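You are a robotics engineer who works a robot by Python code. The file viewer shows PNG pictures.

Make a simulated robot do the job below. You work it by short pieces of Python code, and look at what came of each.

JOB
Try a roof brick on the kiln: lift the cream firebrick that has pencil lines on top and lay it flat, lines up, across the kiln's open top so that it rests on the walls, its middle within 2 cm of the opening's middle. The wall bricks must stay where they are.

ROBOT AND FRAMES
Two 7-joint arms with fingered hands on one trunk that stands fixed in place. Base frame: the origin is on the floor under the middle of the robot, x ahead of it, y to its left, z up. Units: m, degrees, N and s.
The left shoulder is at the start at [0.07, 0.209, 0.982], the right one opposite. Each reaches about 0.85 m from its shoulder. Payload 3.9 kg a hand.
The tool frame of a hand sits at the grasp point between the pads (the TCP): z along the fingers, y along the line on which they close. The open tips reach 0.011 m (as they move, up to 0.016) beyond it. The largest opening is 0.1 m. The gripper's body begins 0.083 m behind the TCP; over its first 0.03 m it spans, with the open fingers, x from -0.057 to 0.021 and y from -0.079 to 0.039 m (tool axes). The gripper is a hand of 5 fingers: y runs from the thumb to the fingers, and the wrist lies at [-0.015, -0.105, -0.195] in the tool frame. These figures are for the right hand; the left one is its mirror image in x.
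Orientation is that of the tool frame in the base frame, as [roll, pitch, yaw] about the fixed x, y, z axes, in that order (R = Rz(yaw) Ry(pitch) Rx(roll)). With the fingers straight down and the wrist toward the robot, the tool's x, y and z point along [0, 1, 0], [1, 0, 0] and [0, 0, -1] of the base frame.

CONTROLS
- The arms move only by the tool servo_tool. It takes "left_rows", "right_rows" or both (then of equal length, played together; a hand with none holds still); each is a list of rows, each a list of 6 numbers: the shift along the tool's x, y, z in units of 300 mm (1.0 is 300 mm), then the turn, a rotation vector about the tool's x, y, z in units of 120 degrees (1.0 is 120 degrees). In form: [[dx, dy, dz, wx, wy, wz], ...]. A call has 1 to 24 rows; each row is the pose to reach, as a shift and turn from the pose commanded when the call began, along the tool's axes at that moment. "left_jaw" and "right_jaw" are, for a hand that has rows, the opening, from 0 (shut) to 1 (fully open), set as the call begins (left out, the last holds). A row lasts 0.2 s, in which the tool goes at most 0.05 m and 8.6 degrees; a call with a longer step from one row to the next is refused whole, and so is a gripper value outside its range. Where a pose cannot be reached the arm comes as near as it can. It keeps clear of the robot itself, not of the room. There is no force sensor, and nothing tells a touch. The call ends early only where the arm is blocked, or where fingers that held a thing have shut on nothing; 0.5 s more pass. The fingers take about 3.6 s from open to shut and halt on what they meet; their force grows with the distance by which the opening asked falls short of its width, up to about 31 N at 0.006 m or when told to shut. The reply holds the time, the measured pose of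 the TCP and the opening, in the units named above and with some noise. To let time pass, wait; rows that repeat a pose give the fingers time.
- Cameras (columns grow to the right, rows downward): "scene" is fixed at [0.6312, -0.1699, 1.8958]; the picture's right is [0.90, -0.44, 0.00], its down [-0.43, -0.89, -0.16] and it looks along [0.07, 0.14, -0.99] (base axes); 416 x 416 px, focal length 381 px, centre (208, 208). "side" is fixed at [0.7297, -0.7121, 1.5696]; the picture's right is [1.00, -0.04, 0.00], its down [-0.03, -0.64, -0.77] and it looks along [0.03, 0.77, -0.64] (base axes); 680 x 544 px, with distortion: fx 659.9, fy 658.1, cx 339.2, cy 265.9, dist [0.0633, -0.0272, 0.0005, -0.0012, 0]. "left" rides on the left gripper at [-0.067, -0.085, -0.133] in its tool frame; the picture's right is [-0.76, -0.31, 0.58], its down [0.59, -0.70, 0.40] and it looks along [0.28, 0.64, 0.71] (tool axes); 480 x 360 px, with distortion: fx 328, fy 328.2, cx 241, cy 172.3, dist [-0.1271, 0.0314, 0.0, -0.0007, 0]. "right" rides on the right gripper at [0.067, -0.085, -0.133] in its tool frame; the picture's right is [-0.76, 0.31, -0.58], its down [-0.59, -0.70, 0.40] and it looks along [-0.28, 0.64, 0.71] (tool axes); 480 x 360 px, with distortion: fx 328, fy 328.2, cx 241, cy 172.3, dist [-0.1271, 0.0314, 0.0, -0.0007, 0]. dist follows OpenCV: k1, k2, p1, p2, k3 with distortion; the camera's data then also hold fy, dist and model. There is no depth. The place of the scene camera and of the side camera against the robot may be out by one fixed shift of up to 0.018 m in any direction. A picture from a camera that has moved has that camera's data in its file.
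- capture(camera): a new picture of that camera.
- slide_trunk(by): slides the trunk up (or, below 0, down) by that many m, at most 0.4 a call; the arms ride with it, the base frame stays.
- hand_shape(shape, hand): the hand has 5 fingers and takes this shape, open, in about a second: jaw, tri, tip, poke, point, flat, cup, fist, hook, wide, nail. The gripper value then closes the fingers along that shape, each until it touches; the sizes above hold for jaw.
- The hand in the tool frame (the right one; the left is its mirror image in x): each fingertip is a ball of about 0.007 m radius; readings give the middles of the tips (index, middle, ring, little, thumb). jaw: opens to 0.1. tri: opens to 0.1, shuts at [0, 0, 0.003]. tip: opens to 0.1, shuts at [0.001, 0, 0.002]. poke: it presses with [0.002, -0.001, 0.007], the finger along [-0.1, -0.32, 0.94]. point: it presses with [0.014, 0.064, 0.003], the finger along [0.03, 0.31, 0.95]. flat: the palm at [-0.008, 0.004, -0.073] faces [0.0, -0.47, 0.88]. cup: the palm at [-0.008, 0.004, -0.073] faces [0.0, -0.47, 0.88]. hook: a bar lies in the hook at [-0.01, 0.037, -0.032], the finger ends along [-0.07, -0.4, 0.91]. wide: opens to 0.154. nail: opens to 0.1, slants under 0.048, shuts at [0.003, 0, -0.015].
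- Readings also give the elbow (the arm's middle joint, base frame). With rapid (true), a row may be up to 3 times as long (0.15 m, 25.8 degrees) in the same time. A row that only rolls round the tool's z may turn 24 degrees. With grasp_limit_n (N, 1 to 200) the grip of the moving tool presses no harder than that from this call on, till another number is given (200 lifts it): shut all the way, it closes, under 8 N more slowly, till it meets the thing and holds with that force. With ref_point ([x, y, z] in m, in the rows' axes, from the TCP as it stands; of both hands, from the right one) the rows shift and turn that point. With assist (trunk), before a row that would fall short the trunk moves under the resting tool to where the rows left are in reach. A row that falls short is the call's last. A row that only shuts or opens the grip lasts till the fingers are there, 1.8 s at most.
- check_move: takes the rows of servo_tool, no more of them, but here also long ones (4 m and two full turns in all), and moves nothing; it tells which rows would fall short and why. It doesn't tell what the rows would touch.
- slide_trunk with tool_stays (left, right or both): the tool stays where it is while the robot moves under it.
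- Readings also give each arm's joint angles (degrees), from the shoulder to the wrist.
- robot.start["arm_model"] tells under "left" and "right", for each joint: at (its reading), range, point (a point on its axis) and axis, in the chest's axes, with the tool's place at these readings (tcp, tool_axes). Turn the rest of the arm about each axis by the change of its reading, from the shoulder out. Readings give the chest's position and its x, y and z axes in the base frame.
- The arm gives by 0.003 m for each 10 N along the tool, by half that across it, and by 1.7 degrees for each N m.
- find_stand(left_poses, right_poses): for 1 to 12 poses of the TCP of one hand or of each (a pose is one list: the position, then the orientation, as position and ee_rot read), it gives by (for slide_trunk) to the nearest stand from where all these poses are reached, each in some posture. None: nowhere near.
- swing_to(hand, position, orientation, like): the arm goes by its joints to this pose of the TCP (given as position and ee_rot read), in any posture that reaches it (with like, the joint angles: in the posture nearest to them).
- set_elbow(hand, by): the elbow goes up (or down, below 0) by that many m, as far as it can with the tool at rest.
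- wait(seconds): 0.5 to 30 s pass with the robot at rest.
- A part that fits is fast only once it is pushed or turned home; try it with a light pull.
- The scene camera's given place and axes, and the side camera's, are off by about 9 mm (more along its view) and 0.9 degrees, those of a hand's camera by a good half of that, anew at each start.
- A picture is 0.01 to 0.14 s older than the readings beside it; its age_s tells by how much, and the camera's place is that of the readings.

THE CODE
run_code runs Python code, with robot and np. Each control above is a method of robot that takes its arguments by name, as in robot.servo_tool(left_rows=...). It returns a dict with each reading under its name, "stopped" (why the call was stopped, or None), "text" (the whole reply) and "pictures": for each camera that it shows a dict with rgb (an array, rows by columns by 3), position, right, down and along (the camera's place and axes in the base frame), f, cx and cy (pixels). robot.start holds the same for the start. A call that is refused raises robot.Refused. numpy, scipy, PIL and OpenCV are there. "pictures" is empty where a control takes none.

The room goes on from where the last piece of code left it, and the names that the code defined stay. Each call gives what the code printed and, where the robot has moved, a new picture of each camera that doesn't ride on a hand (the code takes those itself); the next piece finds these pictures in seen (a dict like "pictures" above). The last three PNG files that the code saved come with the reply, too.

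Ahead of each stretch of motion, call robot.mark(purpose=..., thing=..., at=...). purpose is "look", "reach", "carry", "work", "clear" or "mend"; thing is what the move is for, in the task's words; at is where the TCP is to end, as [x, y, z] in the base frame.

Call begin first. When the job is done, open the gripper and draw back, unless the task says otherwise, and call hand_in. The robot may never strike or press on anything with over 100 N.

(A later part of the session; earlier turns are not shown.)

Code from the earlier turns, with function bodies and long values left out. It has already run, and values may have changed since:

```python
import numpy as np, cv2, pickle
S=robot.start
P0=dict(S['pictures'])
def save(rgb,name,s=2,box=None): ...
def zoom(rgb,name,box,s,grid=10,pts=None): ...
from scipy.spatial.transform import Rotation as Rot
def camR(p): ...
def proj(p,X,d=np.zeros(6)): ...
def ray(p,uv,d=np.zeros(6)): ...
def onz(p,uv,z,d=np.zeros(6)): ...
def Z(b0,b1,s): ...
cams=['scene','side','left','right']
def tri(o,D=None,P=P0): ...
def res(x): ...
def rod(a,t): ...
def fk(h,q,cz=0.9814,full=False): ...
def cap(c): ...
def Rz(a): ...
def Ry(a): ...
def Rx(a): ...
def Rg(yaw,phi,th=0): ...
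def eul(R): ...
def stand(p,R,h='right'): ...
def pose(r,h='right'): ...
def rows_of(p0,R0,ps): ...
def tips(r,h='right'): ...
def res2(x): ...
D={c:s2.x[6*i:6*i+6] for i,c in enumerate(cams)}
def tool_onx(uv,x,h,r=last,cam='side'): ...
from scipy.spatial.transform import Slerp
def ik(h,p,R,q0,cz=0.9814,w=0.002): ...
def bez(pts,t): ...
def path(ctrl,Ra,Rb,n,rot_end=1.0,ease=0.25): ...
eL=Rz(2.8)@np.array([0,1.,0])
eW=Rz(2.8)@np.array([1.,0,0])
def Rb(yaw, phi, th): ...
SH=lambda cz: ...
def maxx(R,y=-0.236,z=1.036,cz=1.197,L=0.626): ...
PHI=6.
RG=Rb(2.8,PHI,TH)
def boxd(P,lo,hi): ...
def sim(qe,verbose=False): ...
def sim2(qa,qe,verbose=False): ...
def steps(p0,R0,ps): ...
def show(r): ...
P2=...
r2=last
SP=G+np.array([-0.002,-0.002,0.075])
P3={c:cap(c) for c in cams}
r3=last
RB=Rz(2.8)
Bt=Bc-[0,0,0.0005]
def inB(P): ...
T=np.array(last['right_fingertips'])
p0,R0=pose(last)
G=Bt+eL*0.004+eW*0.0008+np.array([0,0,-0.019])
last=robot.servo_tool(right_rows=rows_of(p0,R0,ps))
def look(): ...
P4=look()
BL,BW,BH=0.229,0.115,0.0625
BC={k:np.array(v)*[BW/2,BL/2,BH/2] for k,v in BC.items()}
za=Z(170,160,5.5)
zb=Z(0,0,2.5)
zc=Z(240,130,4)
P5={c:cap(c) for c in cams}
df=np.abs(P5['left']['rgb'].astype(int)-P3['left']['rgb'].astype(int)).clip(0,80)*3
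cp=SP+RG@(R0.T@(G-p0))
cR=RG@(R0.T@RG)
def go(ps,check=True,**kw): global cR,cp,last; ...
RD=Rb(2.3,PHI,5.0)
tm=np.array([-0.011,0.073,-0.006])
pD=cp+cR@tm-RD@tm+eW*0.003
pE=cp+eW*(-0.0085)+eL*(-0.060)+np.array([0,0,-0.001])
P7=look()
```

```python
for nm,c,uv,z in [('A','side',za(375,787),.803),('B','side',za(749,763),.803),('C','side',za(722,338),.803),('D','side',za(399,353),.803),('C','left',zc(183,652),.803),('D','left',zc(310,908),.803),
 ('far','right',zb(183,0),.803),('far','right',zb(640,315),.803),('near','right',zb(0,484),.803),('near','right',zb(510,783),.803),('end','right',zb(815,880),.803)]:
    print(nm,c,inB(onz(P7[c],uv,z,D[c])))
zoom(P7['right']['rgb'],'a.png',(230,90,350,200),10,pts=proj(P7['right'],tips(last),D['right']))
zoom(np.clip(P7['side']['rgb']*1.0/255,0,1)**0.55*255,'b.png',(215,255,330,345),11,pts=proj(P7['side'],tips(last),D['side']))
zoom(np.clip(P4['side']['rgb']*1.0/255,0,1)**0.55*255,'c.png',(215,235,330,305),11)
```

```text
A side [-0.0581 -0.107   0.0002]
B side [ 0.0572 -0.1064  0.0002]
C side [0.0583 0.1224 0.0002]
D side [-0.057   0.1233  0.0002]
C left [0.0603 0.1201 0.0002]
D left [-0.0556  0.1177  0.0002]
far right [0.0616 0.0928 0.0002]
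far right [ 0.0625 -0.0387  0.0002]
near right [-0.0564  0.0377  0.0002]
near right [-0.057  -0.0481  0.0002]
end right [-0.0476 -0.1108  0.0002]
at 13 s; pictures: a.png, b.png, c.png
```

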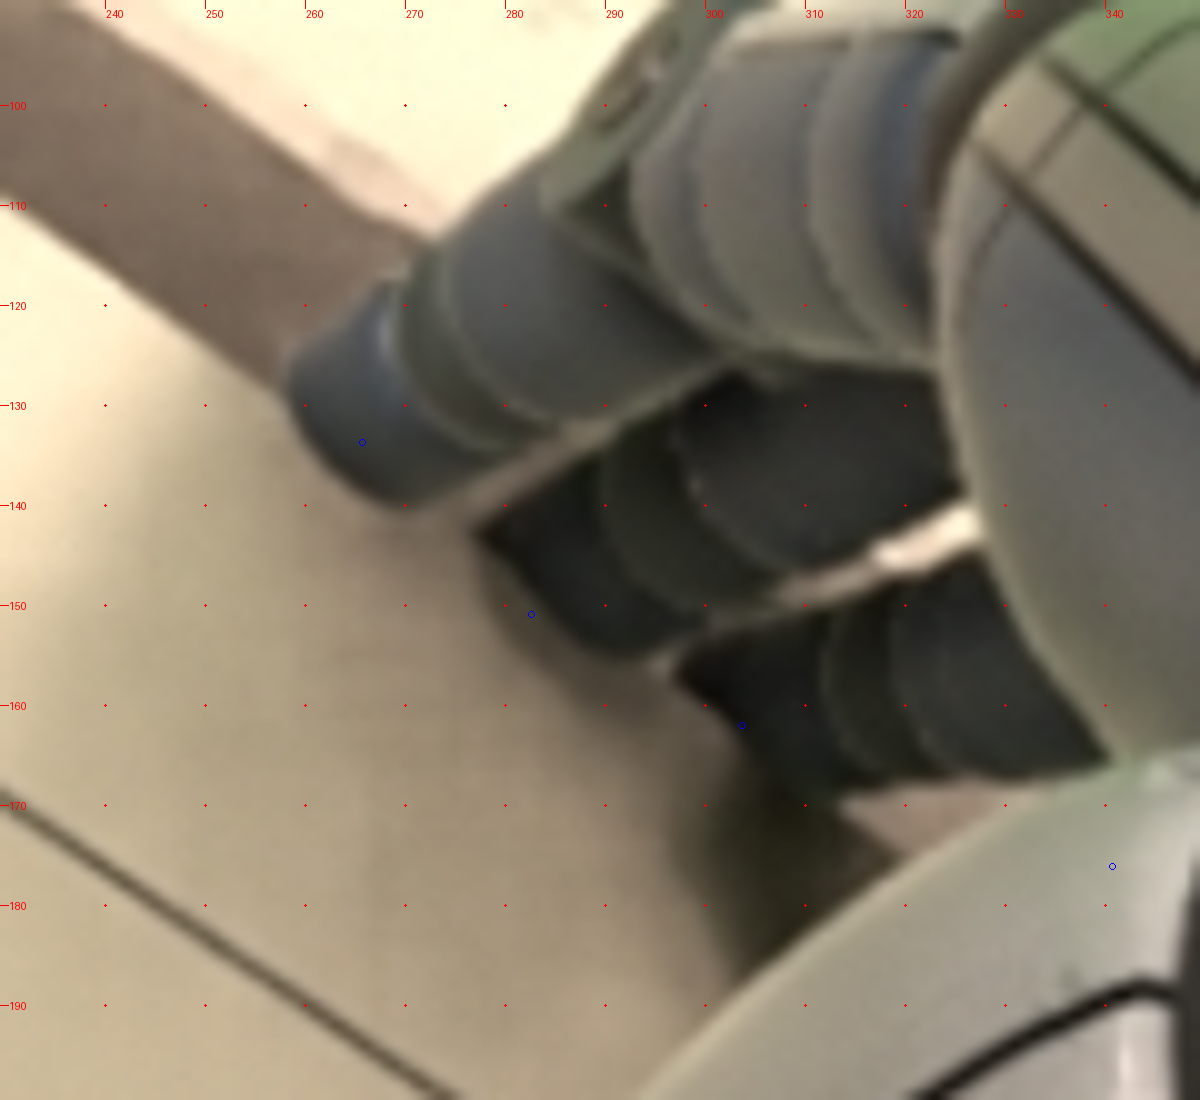

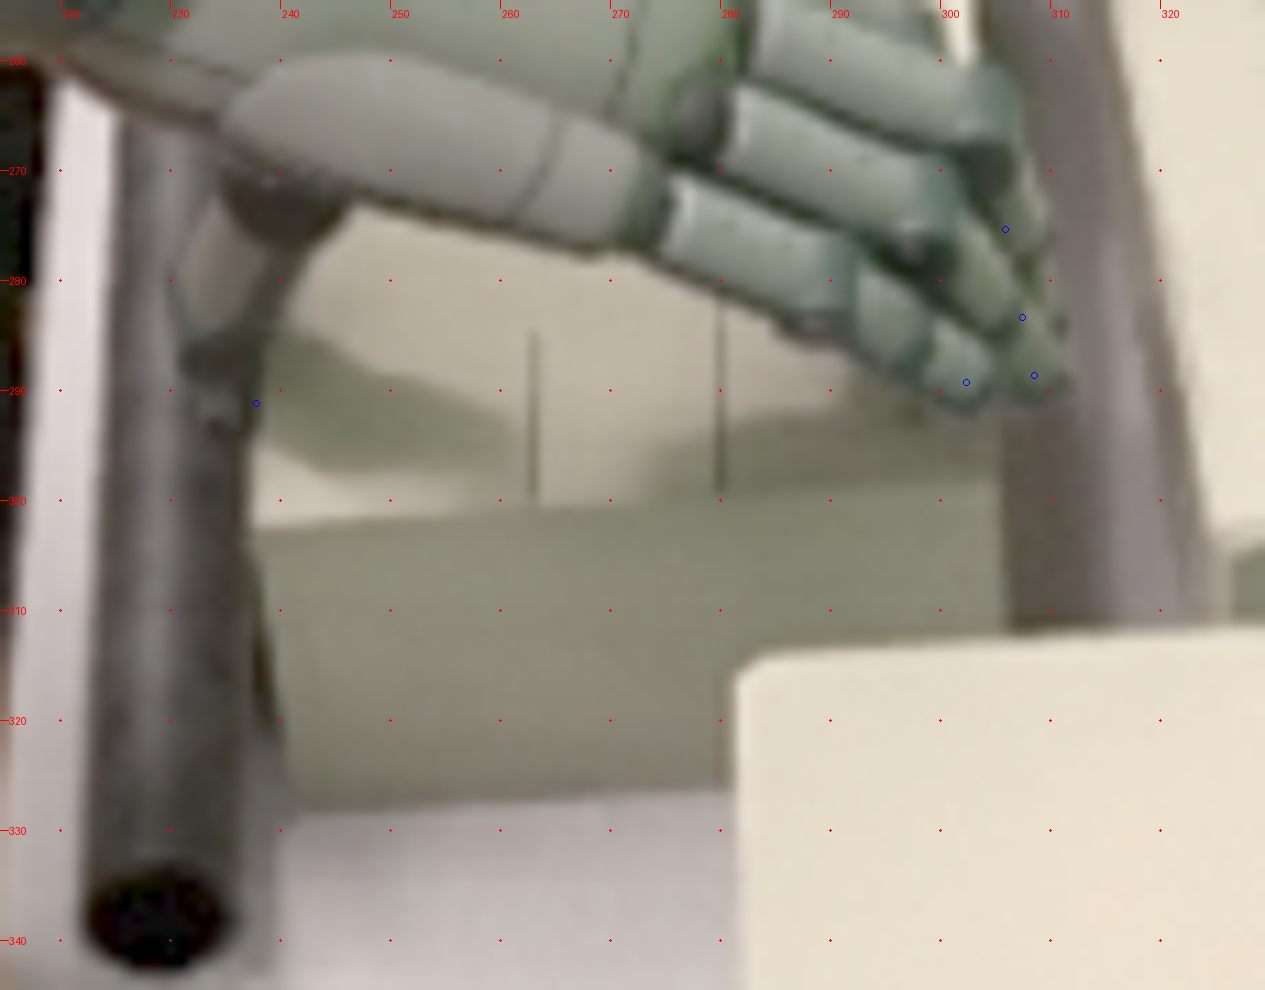

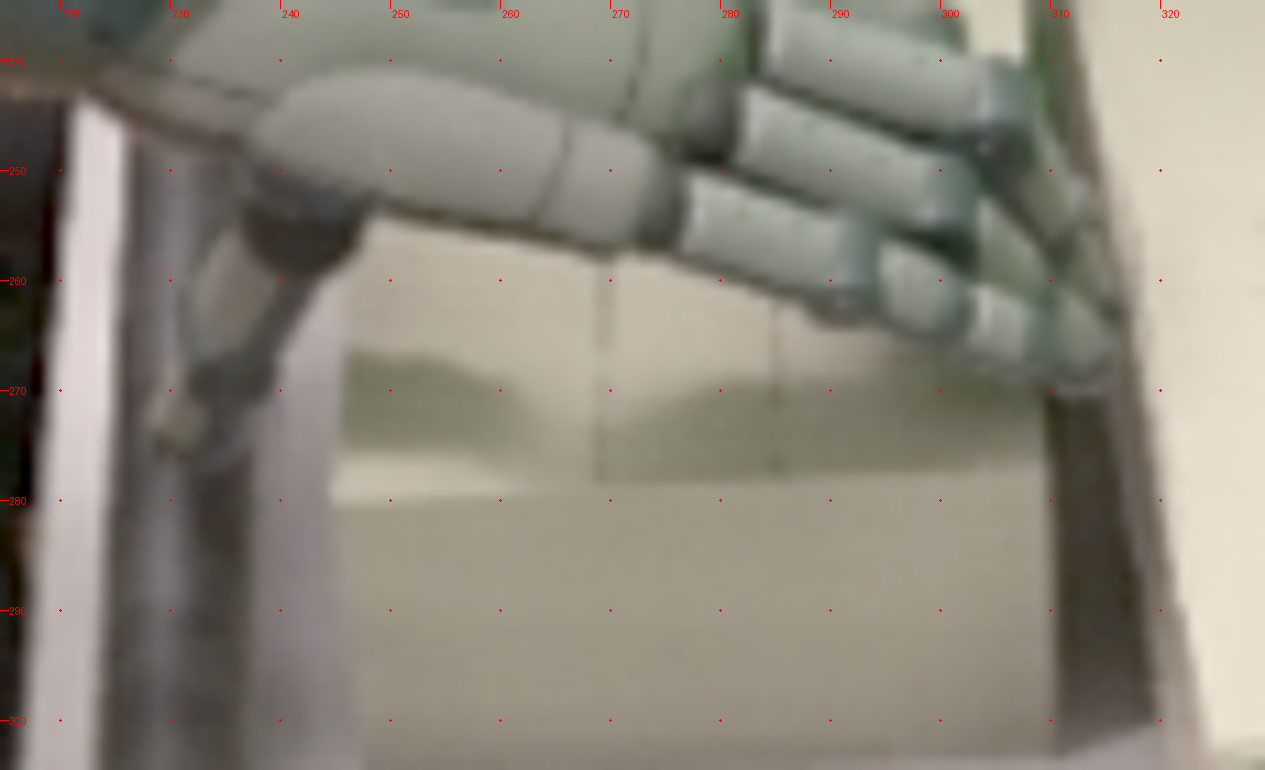

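```python
def tool_ray(uv):
    p,R=pose(S);c,v=ray(P0['right'],uv,D['right']);return R.T@(c-p),R.T@v
for nm,uv in [('0.100',(191,345)),('0.131',(197,354.5)),('0.151',(193.5,357)),('pinch',(204,335.5)),('pinch2',(200.3,335.5))]:
    c,v=tool_ray(uv);print(nm,[c+v*(z-c[2])/v[2] for z in (-0.017,-0.022,-0.027)])
im=np.hstack([np.clip(P['right']['rgb'][260:360,150:330]/255.,0,1)**0.7*255 for P in (P0,P3)]);im2=np.hstack([np.clip(P['right']['rgb'][260:360,150:330]/255.,0,1)**0.7*255 for P in (P4,P7)])
save(np.vstack([im,im2]),'a.png',4.5)
zoom(np.clip(P3['side']['rgb']/255.,0,1)**0.6*255,'b.png',(205,200,265,255),16,pts=proj(P3['side'],tips(r3),D['side']))
zoom(np.clip(P2['side']['rgb']/255.,0,1)**0.6*255,'c.png',(85,260,145,325),14,pts=proj(P2['side'],tips(r2),D['side']))
```

```text
0.100 [array([ 0.0065, -0.0613, -0.017 ]), array([ 0.0089, -0.0623, -0.022 ]), array([ 0.0112, -0.0633, -0.027 ])]
0.131 [array([ 0.0028, -0.0633, -0.017 ]), array([ 0.0053, -0.0642, -0.022 ]), array([ 0.0079, -0.0651, -0.027 ])]
0.151 [array([ 0.0038, -0.0646, -0.017 ]), array([ 0.0063, -0.0654, -0.022 ]), array([ 0.0088, -0.0663, -0.027 ])]
pinch [array([ 0.0029, -0.0561, -0.017 ]), array([ 0.0054, -0.0573, -0.022 ]), array([ 0.0079, -0.0585, -0.027 ])]
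pinch2 [array([ 0.0043, -0.0567, -0.017 ]), array([ 0.0068, -0.0579, -0.022 ]), array([ 0.0093, -0.0591, -0.027 ])]
at 13 s; pictures: a.png, b.png, c.png
```

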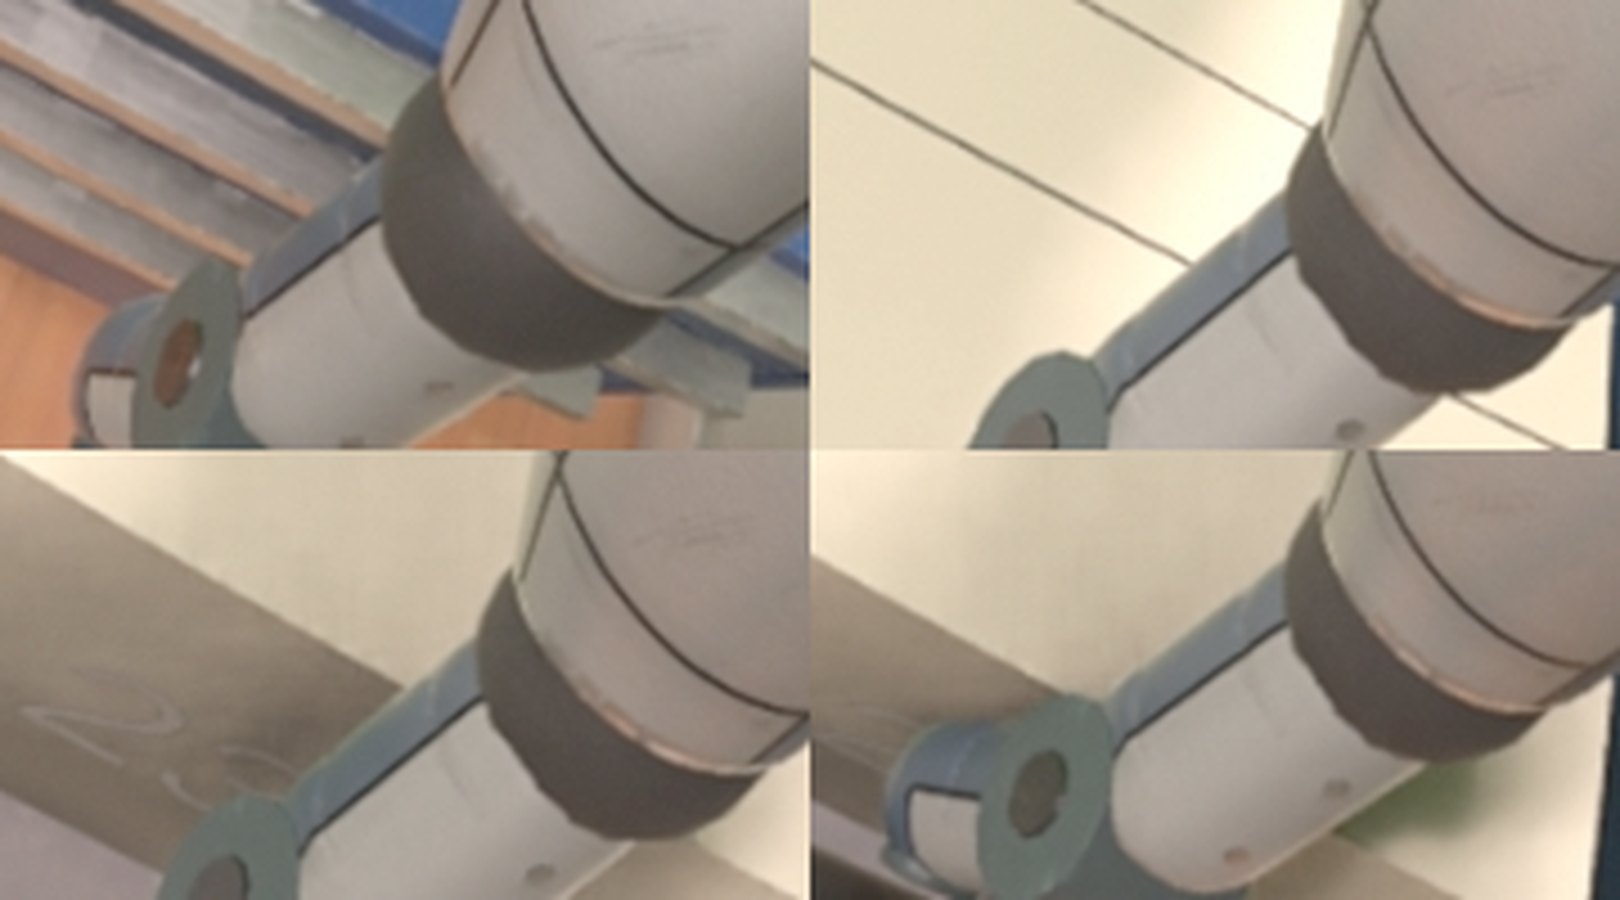

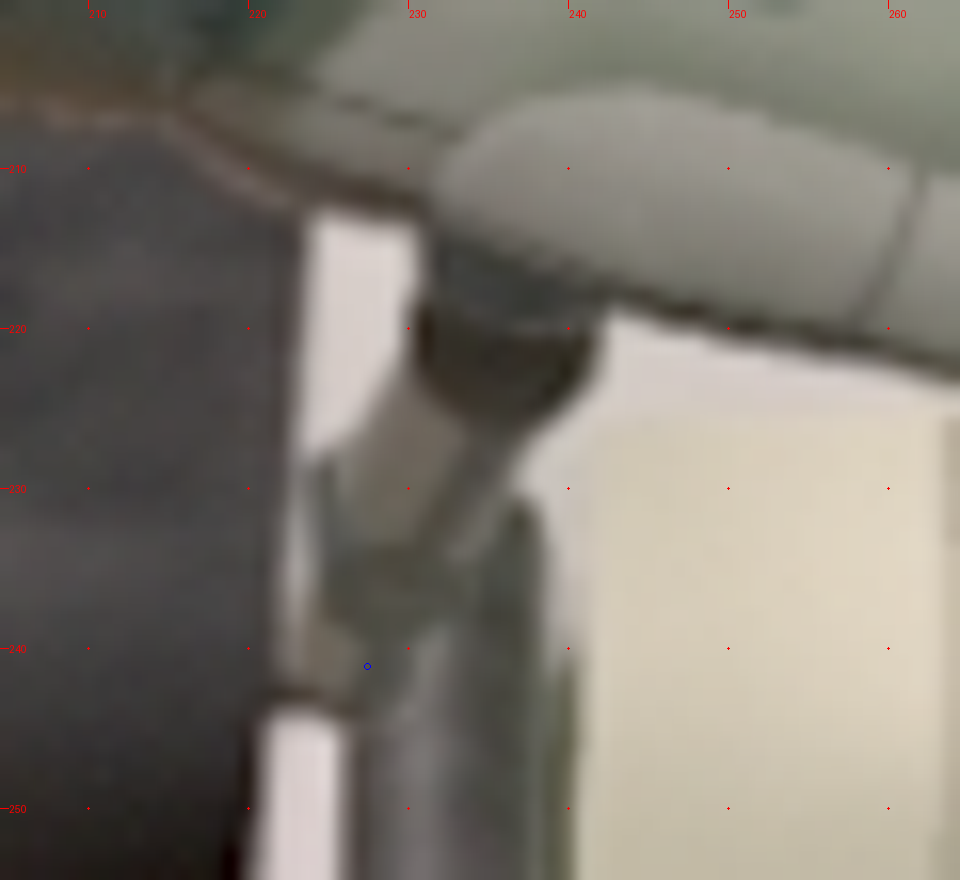

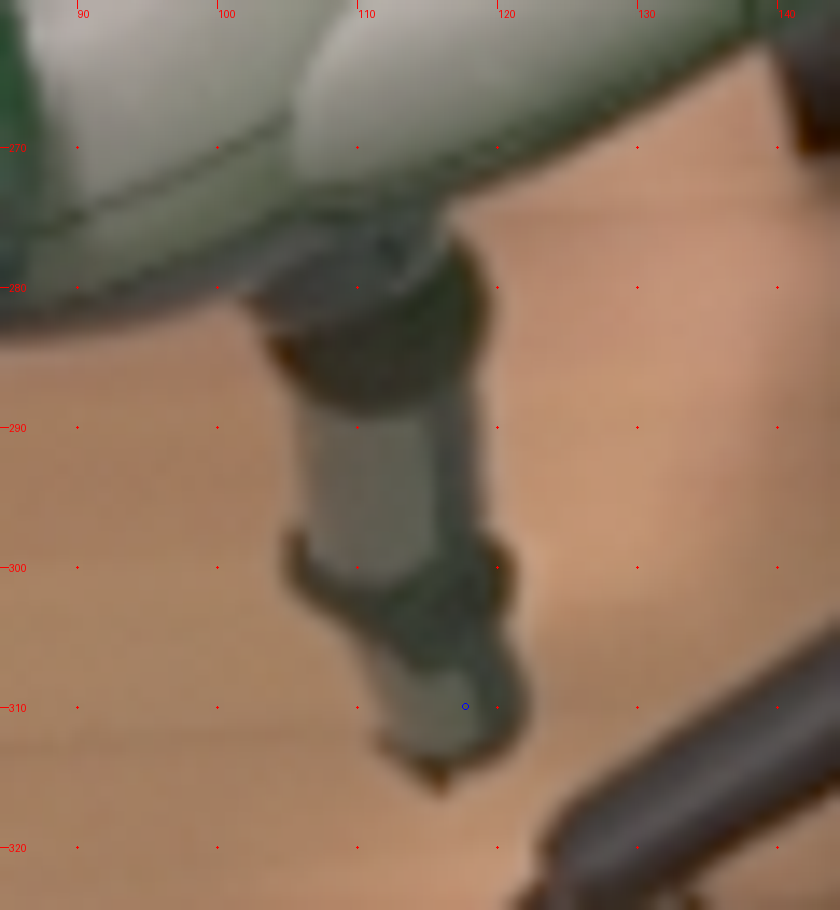

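```python
PHI,TH=8.0,7.5;RG=Rb(2.7,PHI,TH)
def fromB(v): return Bt+RB@np.array(v)
G=fromB([-0.001,0.012,-0.018]);b0=inB(cp);print(b0)
sl=Slerp([0,1],Rot.from_matrix([cR,RG]));Rs=lambda a:sl(a).as_matrix()
ps=[(cp+eL*0.002,cR),(cp+eL*0.002+eW*0.001,cR),(fromB([-0.0035,b0[1]+0.002,b0[2]+0.002]),cR),(fromB([-0.003,b0[1]+0.005,b0[2]+0.008]),Rs(0.05)),
    (fromB([-0.003,-0.038,-0.003]),Rs(.3)),(fromB([-0.003,-0.018,-0.002]),Rs(.6)),(fromB([-0.002,0.002,-0.002]),Rs(.9)),(fromB([-0.001,0.011,-0.007]),RG),(fromB([-0.001,0.012,-0.014]),RG),(G,RG)]
c=robot.check_move(right_rows=rows_of(cp,cR,ps+[(G+[0,0,h],RG) for h in (.02,.04,.06)]));print(c['text'])
if 'every row is in reach' in c['text']:
    robot.mark(purpose="reach",thing="cream firebrick with pencil lines",at=[float(v) for v in G])
    go(ps,right_jaw=0.81);print(inB(tips(last)))
    P8=look()
```

```text
[-0.0064 -0.0555 -0.0152]
every row is in reach
right fingertips at the last pose, as now bent (base frame): [[0.704, 0.259, 0.864], [0.707, 0.243, 0.857], [0.708, 0.226, 0.859], [0.698, 0.207, 0.873], [0.583, 0.249, 0.836]]
stopped None
time 15.8
right_position [0.638, 0.2502, 0.7919]
right_ee_rot [171.6, -8.0, 93.7]
right_finger_gap 0.1217
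right_shape wide
right_fingertips [[0.0073, 0.0667, -0.0068], [-0.0097, 0.072, -0.0034], [-0.0269, 0.071, -0.0082], [-0.0431, 0.062, -0.0276], [0.0015, -0.0556, 0.001]]
right_joint angles [94.6, -20.4, 77.2, 43.5, -98.8, -68.4, 95.5]
right_elbow [0.3323, -0.0772, 1.0002]
right joints allow a turn about the tool's z of [0.0, -70.0]
trunk travel left (down, up) [-0.624, 0.216]
chest position [-0.0023, -0.001, 0.9819]
err [ 0.0005 -0.0005  0.0071] [ 0.122  -0.813  -0.1656]
[[ 0.0644  0.0174  0.0064]
 [ 0.0704  0.0011  0.0015]
 [ 0.069  -0.0166  0.0037]
 [ 0.0576 -0.0353  0.0191]
 [-0.0554  0.0134 -0.0197]]
at 16 s; pictures: scene, side, a.png, b.png, c.png
```

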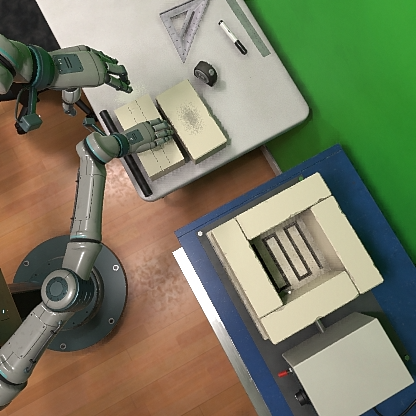

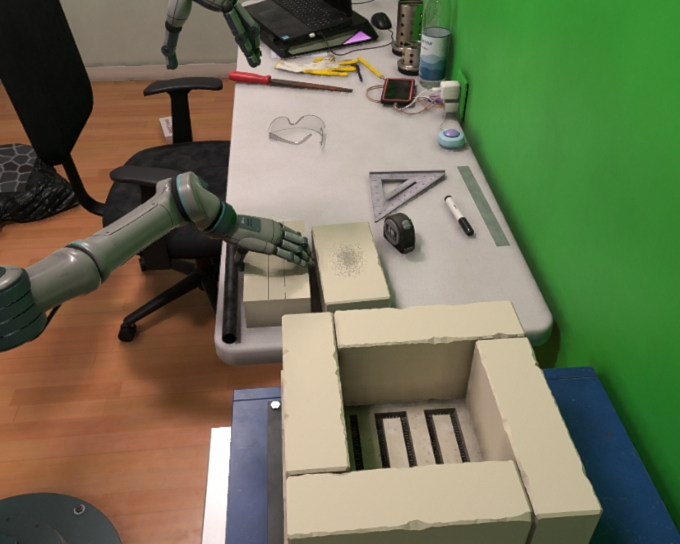

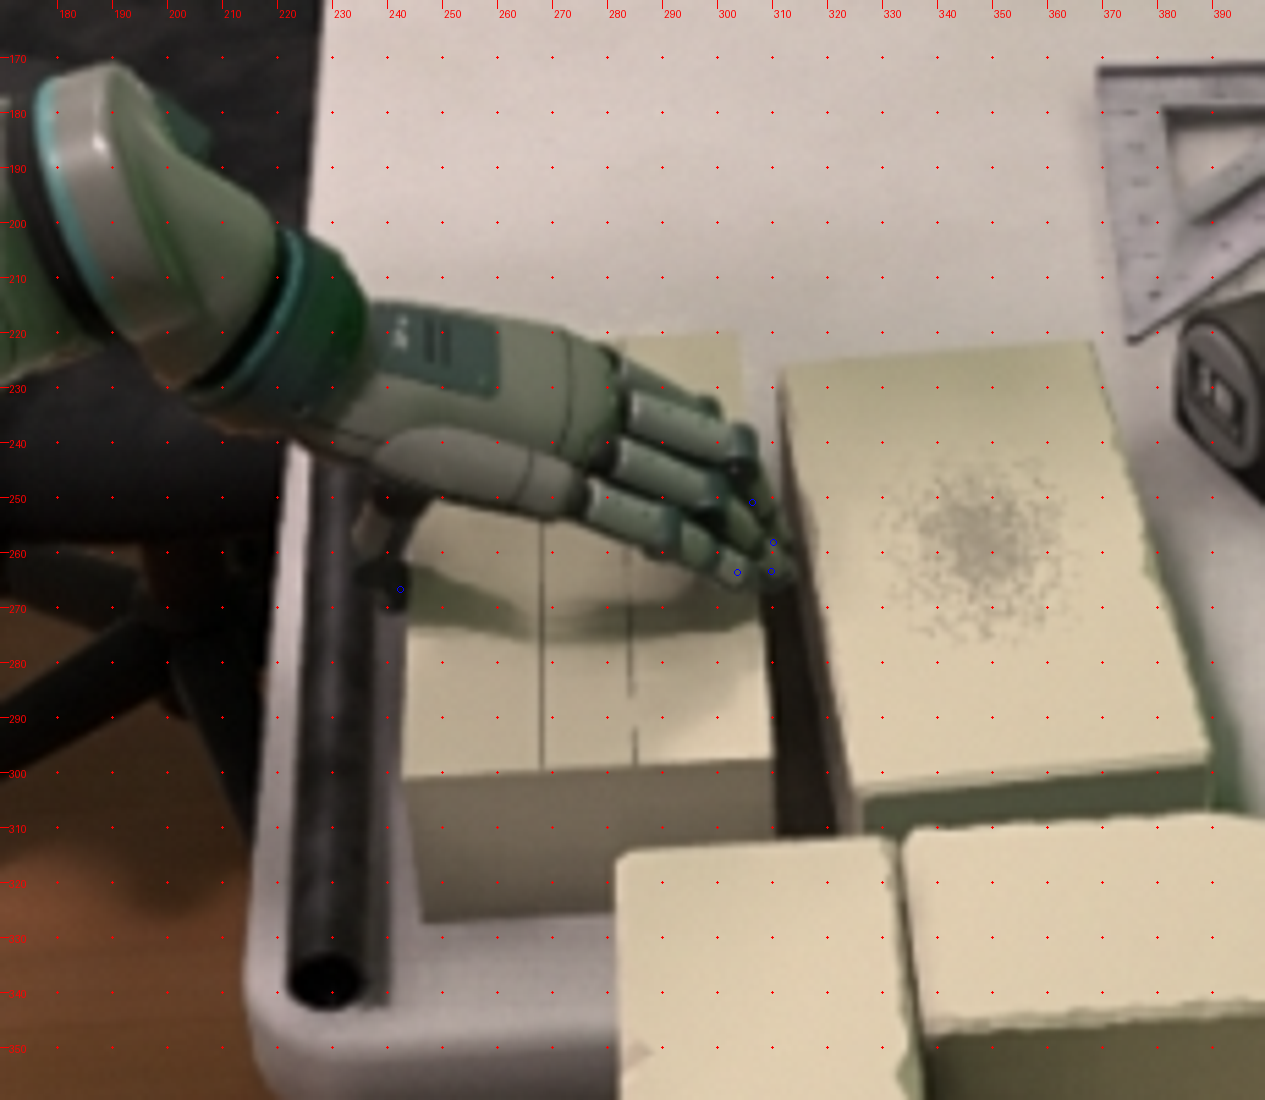

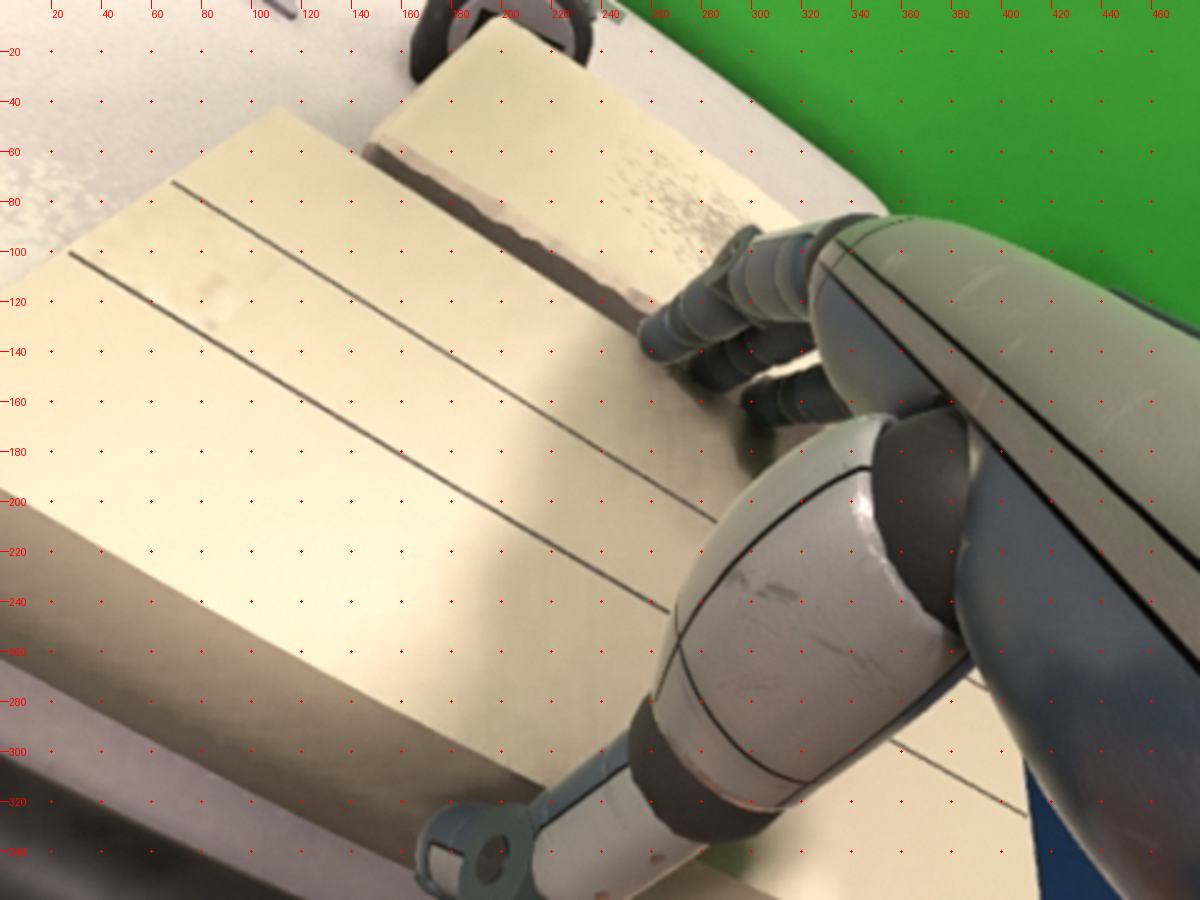

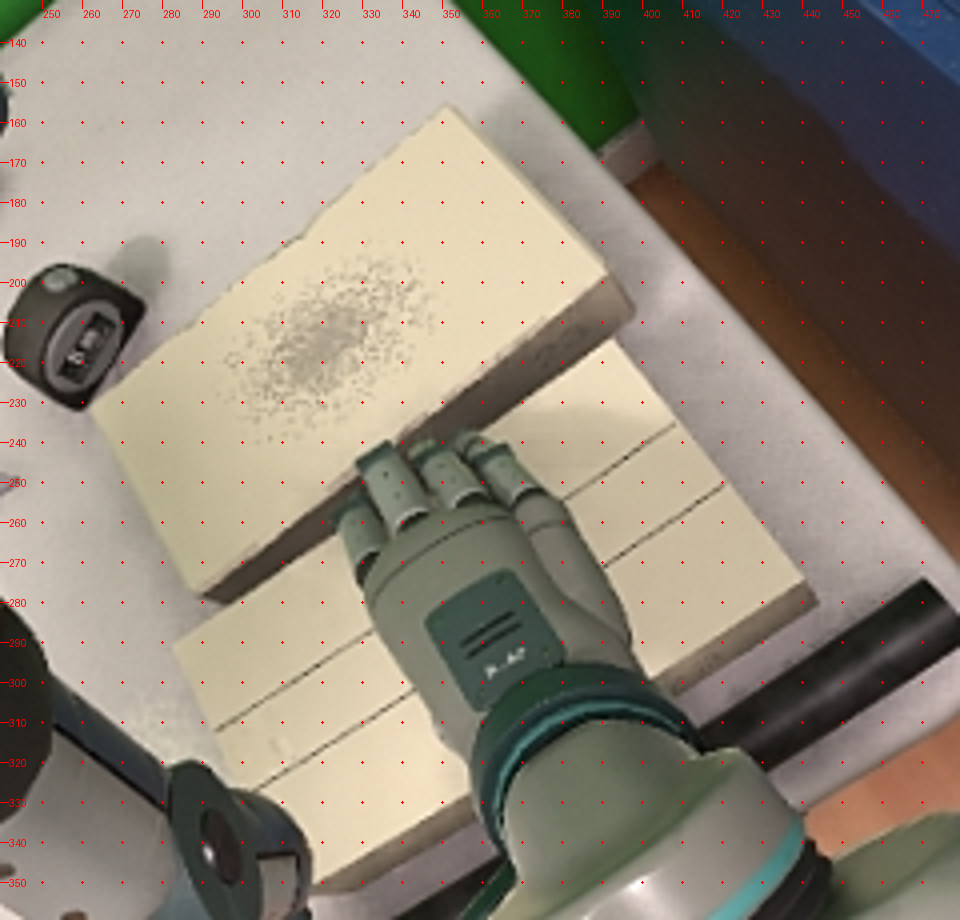

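```python
for nm,c,uv,z in [('A','side',za(402,778),.803),('B','side',za(773,757),.803),('C','side',za(738,331),.803),('A','left',zc(803,578),.803),('B','left',zc(612,338),.803),('C','left',zc(172,643),.803)]:
    print(nm,c,inB(onz(P8[c],uv,z,D[c])))
R6=Rb(2.7,8,6.0)
ps=[(fromB([0.001,0.012,-0.012]),Rb(2.7,8,7)),(fromB([0.003,0.012,-0.011]),R6),(fromB([0.003,0.012,-0.012]),R6),(fromB([0.003,0.012,-0.014]),R6),(fromB([0.003,0.012,-0.015]),R6)]
robot.mark(purpose="mend",thing="cream firebrick with pencil lines",at=[float(v) for v in fromB([-0.007,0.012,-0.015])])
go(ps,right_jaw=0.85);print(inB(tips(last)))
P9=look()
```

```text
A side [-0.05   -0.1037  0.0002]
B side [ 0.0648 -0.1042  0.0002]
C side [0.0642 0.1263 0.0002]
A left [-0.0492 -0.1071  0.0002]
B left [ 0.0648 -0.1071  0.0002]
C left [0.0651 0.1221 0.0002]
stopped None
time 17.3
right_position [0.6404, 0.2499, 0.7895]
right_ee_rot [173.8, -7.9, 93.5]
right_finger_gap 0.1242
right_shape wide
right_fingertips [[0.0075, 0.0702, -0.0089], [-0.0107, 0.0714, -0.0059], [-0.0273, 0.07, -0.0073], [-0.0428, 0.0638, -0.0284], [0.0005, -0.0588, -0.0033]]
right_joint angles [93.8, -22.1, 78.3, 38.9, -96.0, -68.3, 91.1]
right_elbow [0.3242, -0.0734, 0.9944]
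right joints allow a turn about the tool's z of [0.0, -60.0]
trunk travel left (down, up) [-0.624, 0.216]
chest position [-0.001, 0.0002, 0.9819]
err [-0.0011 -0.001   0.0017] [-0.0472 -0.1433 -0.0612]
[[ 0.0707  0.0171  0.004 ]
 [ 0.0724 -0.0005 -0.0013]
 [ 0.0711 -0.0172 -0.0024]
 [ 0.0628 -0.0354  0.0156]
 [-0.0569  0.0113 -0.0163]]
at 18 s; pictures: scene, side, a.png, b.png, c.png
```

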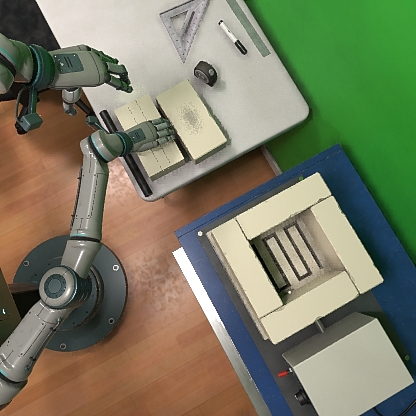

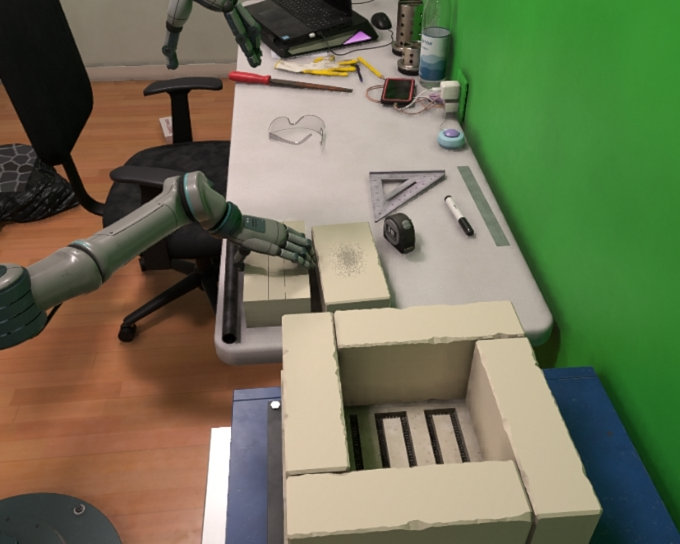

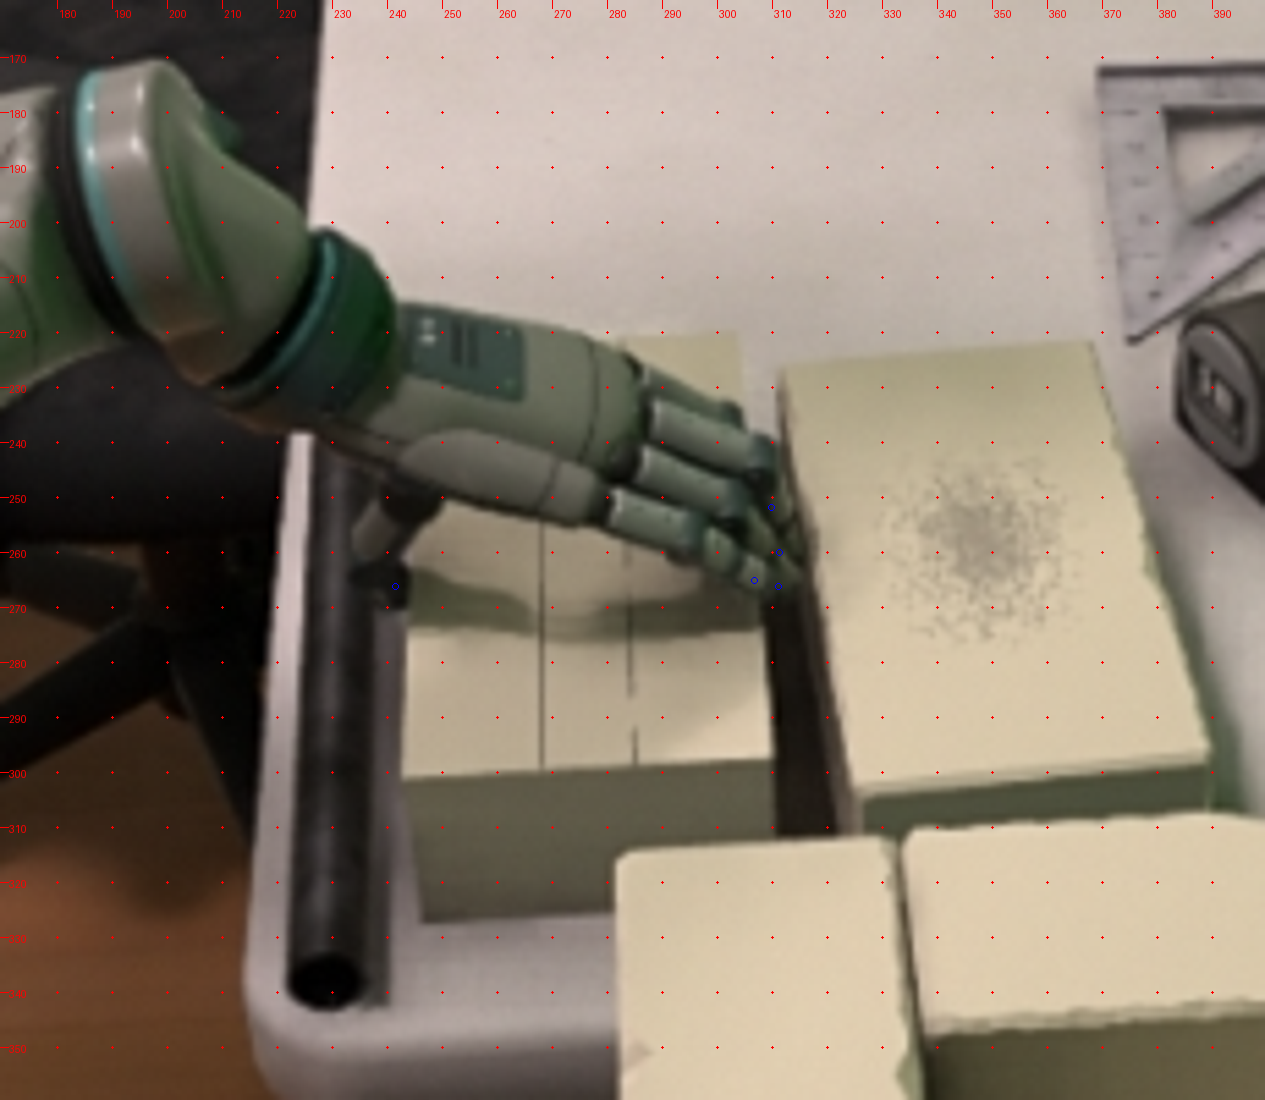

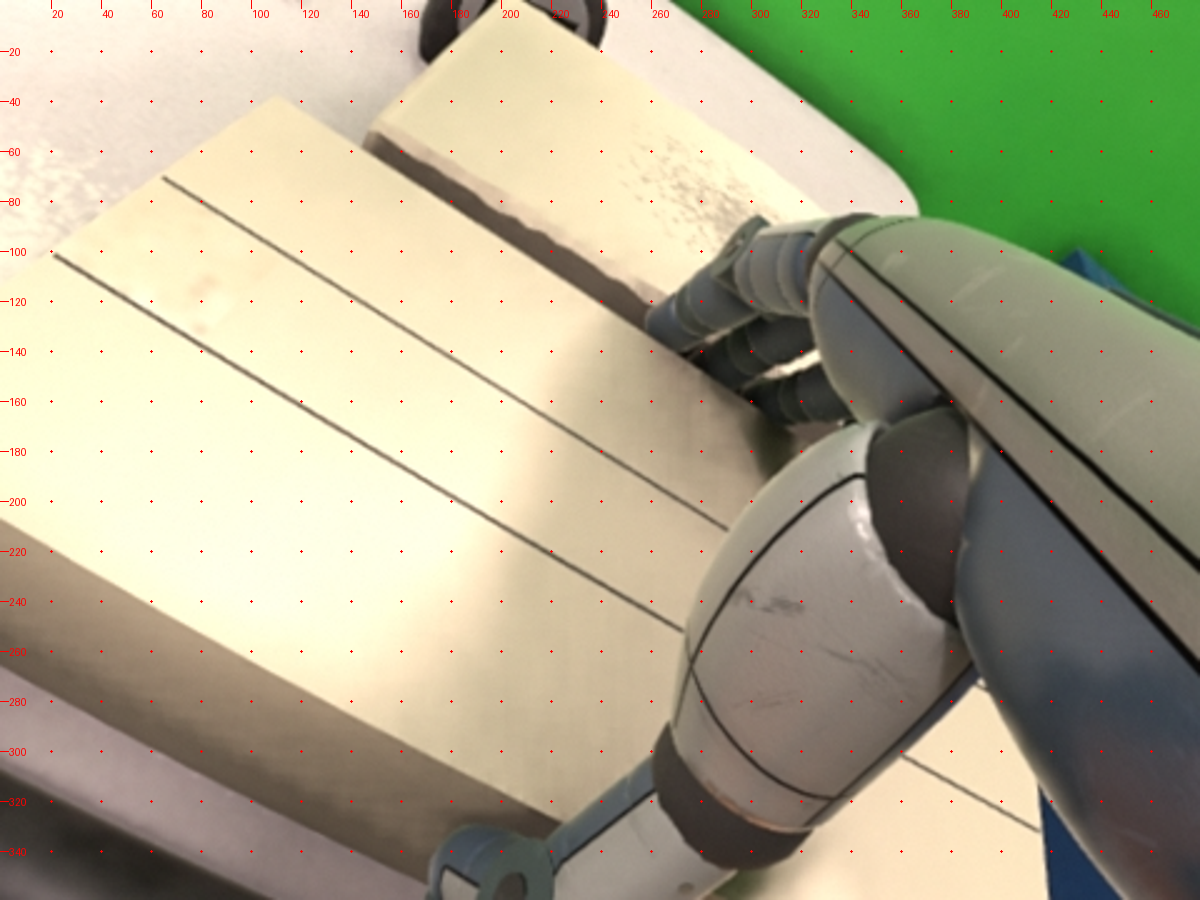

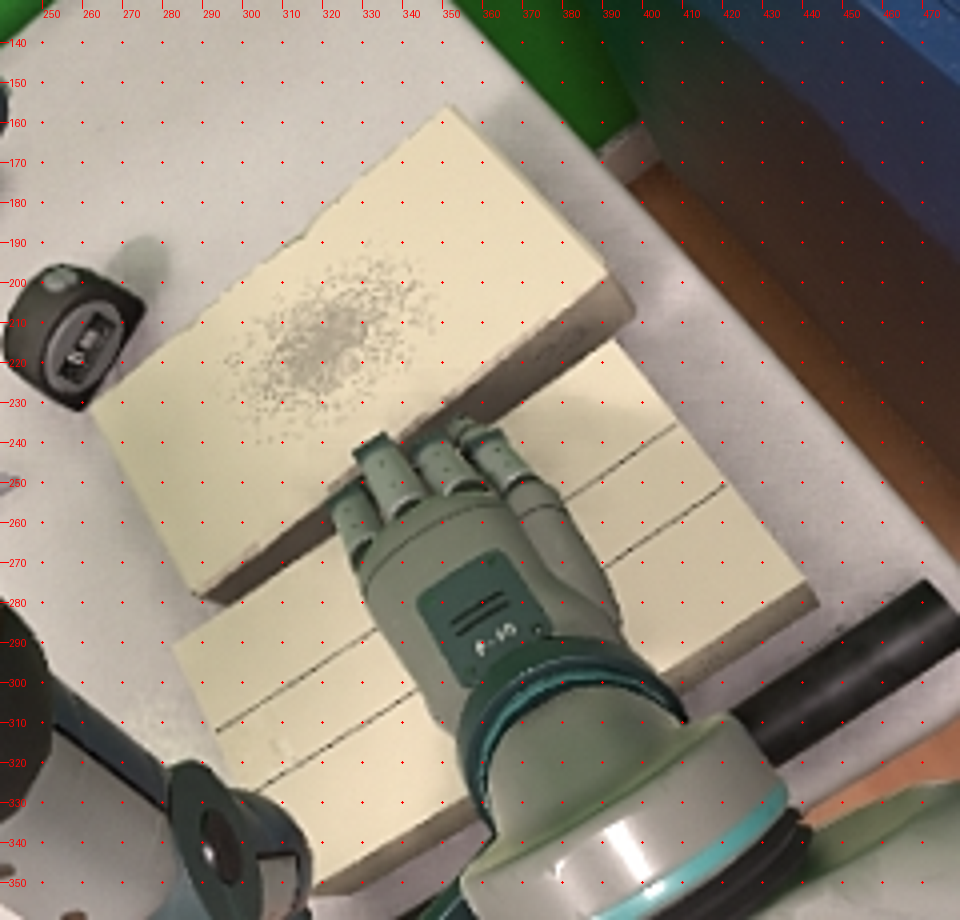

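```python
r=robot.capture(camera='right');print(r['text'])
zoom(r['pictures']['right']['rgb'],'b.png',(100,60,400,360),4,grid=20)
```

```text
taken
at 20 s; pictures: b.png
```

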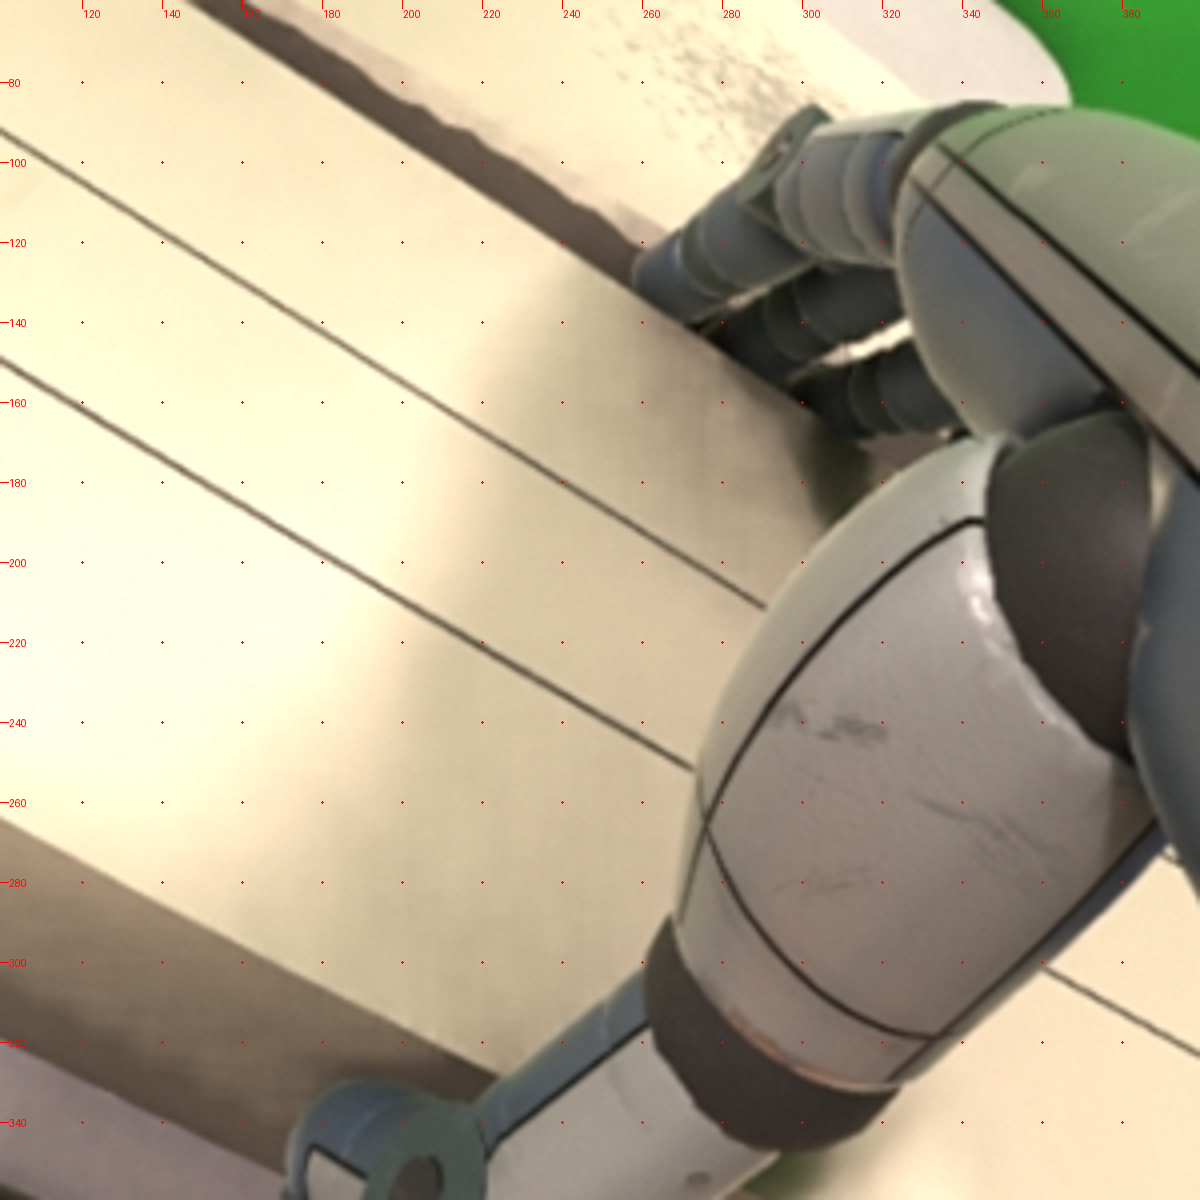

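```python
ps=[(fromB([0.000,0.012,-0.0145]),R6),(fromB([-0.003,0.012,-0.0155]),R6),(fromB([-0.006,0.012,-0.016]),R6),(fromB([-0.0085,0.012,-0.016]),R6)]
go(ps,right_jaw=0.885);print(inB(tips(last)))
P10=look()
```

```text
stopped None
time 23.9
right_position [0.631, 0.2506, 0.7868]
right_ee_rot [173.9, -8.2, 93.4]
right_finger_gap 0.131
right_shape wide
right_fingertips [[0.007, 0.0731, -0.012], [-0.0105, 0.0731, -0.0074], [-0.0269, 0.0747, -0.0113], [-0.0441, 0.0676, -0.0324], [0.0006, -0.0617, -0.0004]]
right_joint angles [94.9, -19.8, 77.4, 44.8, -96.3, -69.5, 95.4]
right_elbow [0.3291, -0.0864, 0.9974]
right joints allow a turn about the tool's z of [0.0, -70.0]
trunk travel left (down, up) [-0.624, 0.216]
chest position [-0.0001, 0.0001, 0.9814]
err [ 0.001   0.0003 -0.    ] [ 0.2461 -0.0262 -0.1475]
[[ 0.0639  0.0171  0.0045]
 [ 0.0646  0.0004 -0.0025]
 [ 0.0659 -0.0164 -0.0009]
 [ 0.0568 -0.0364  0.0167]
 [-0.0689  0.0131 -0.022 ]]
at 24 s; pictures: scene, side, a.png, b.png, c.png
```

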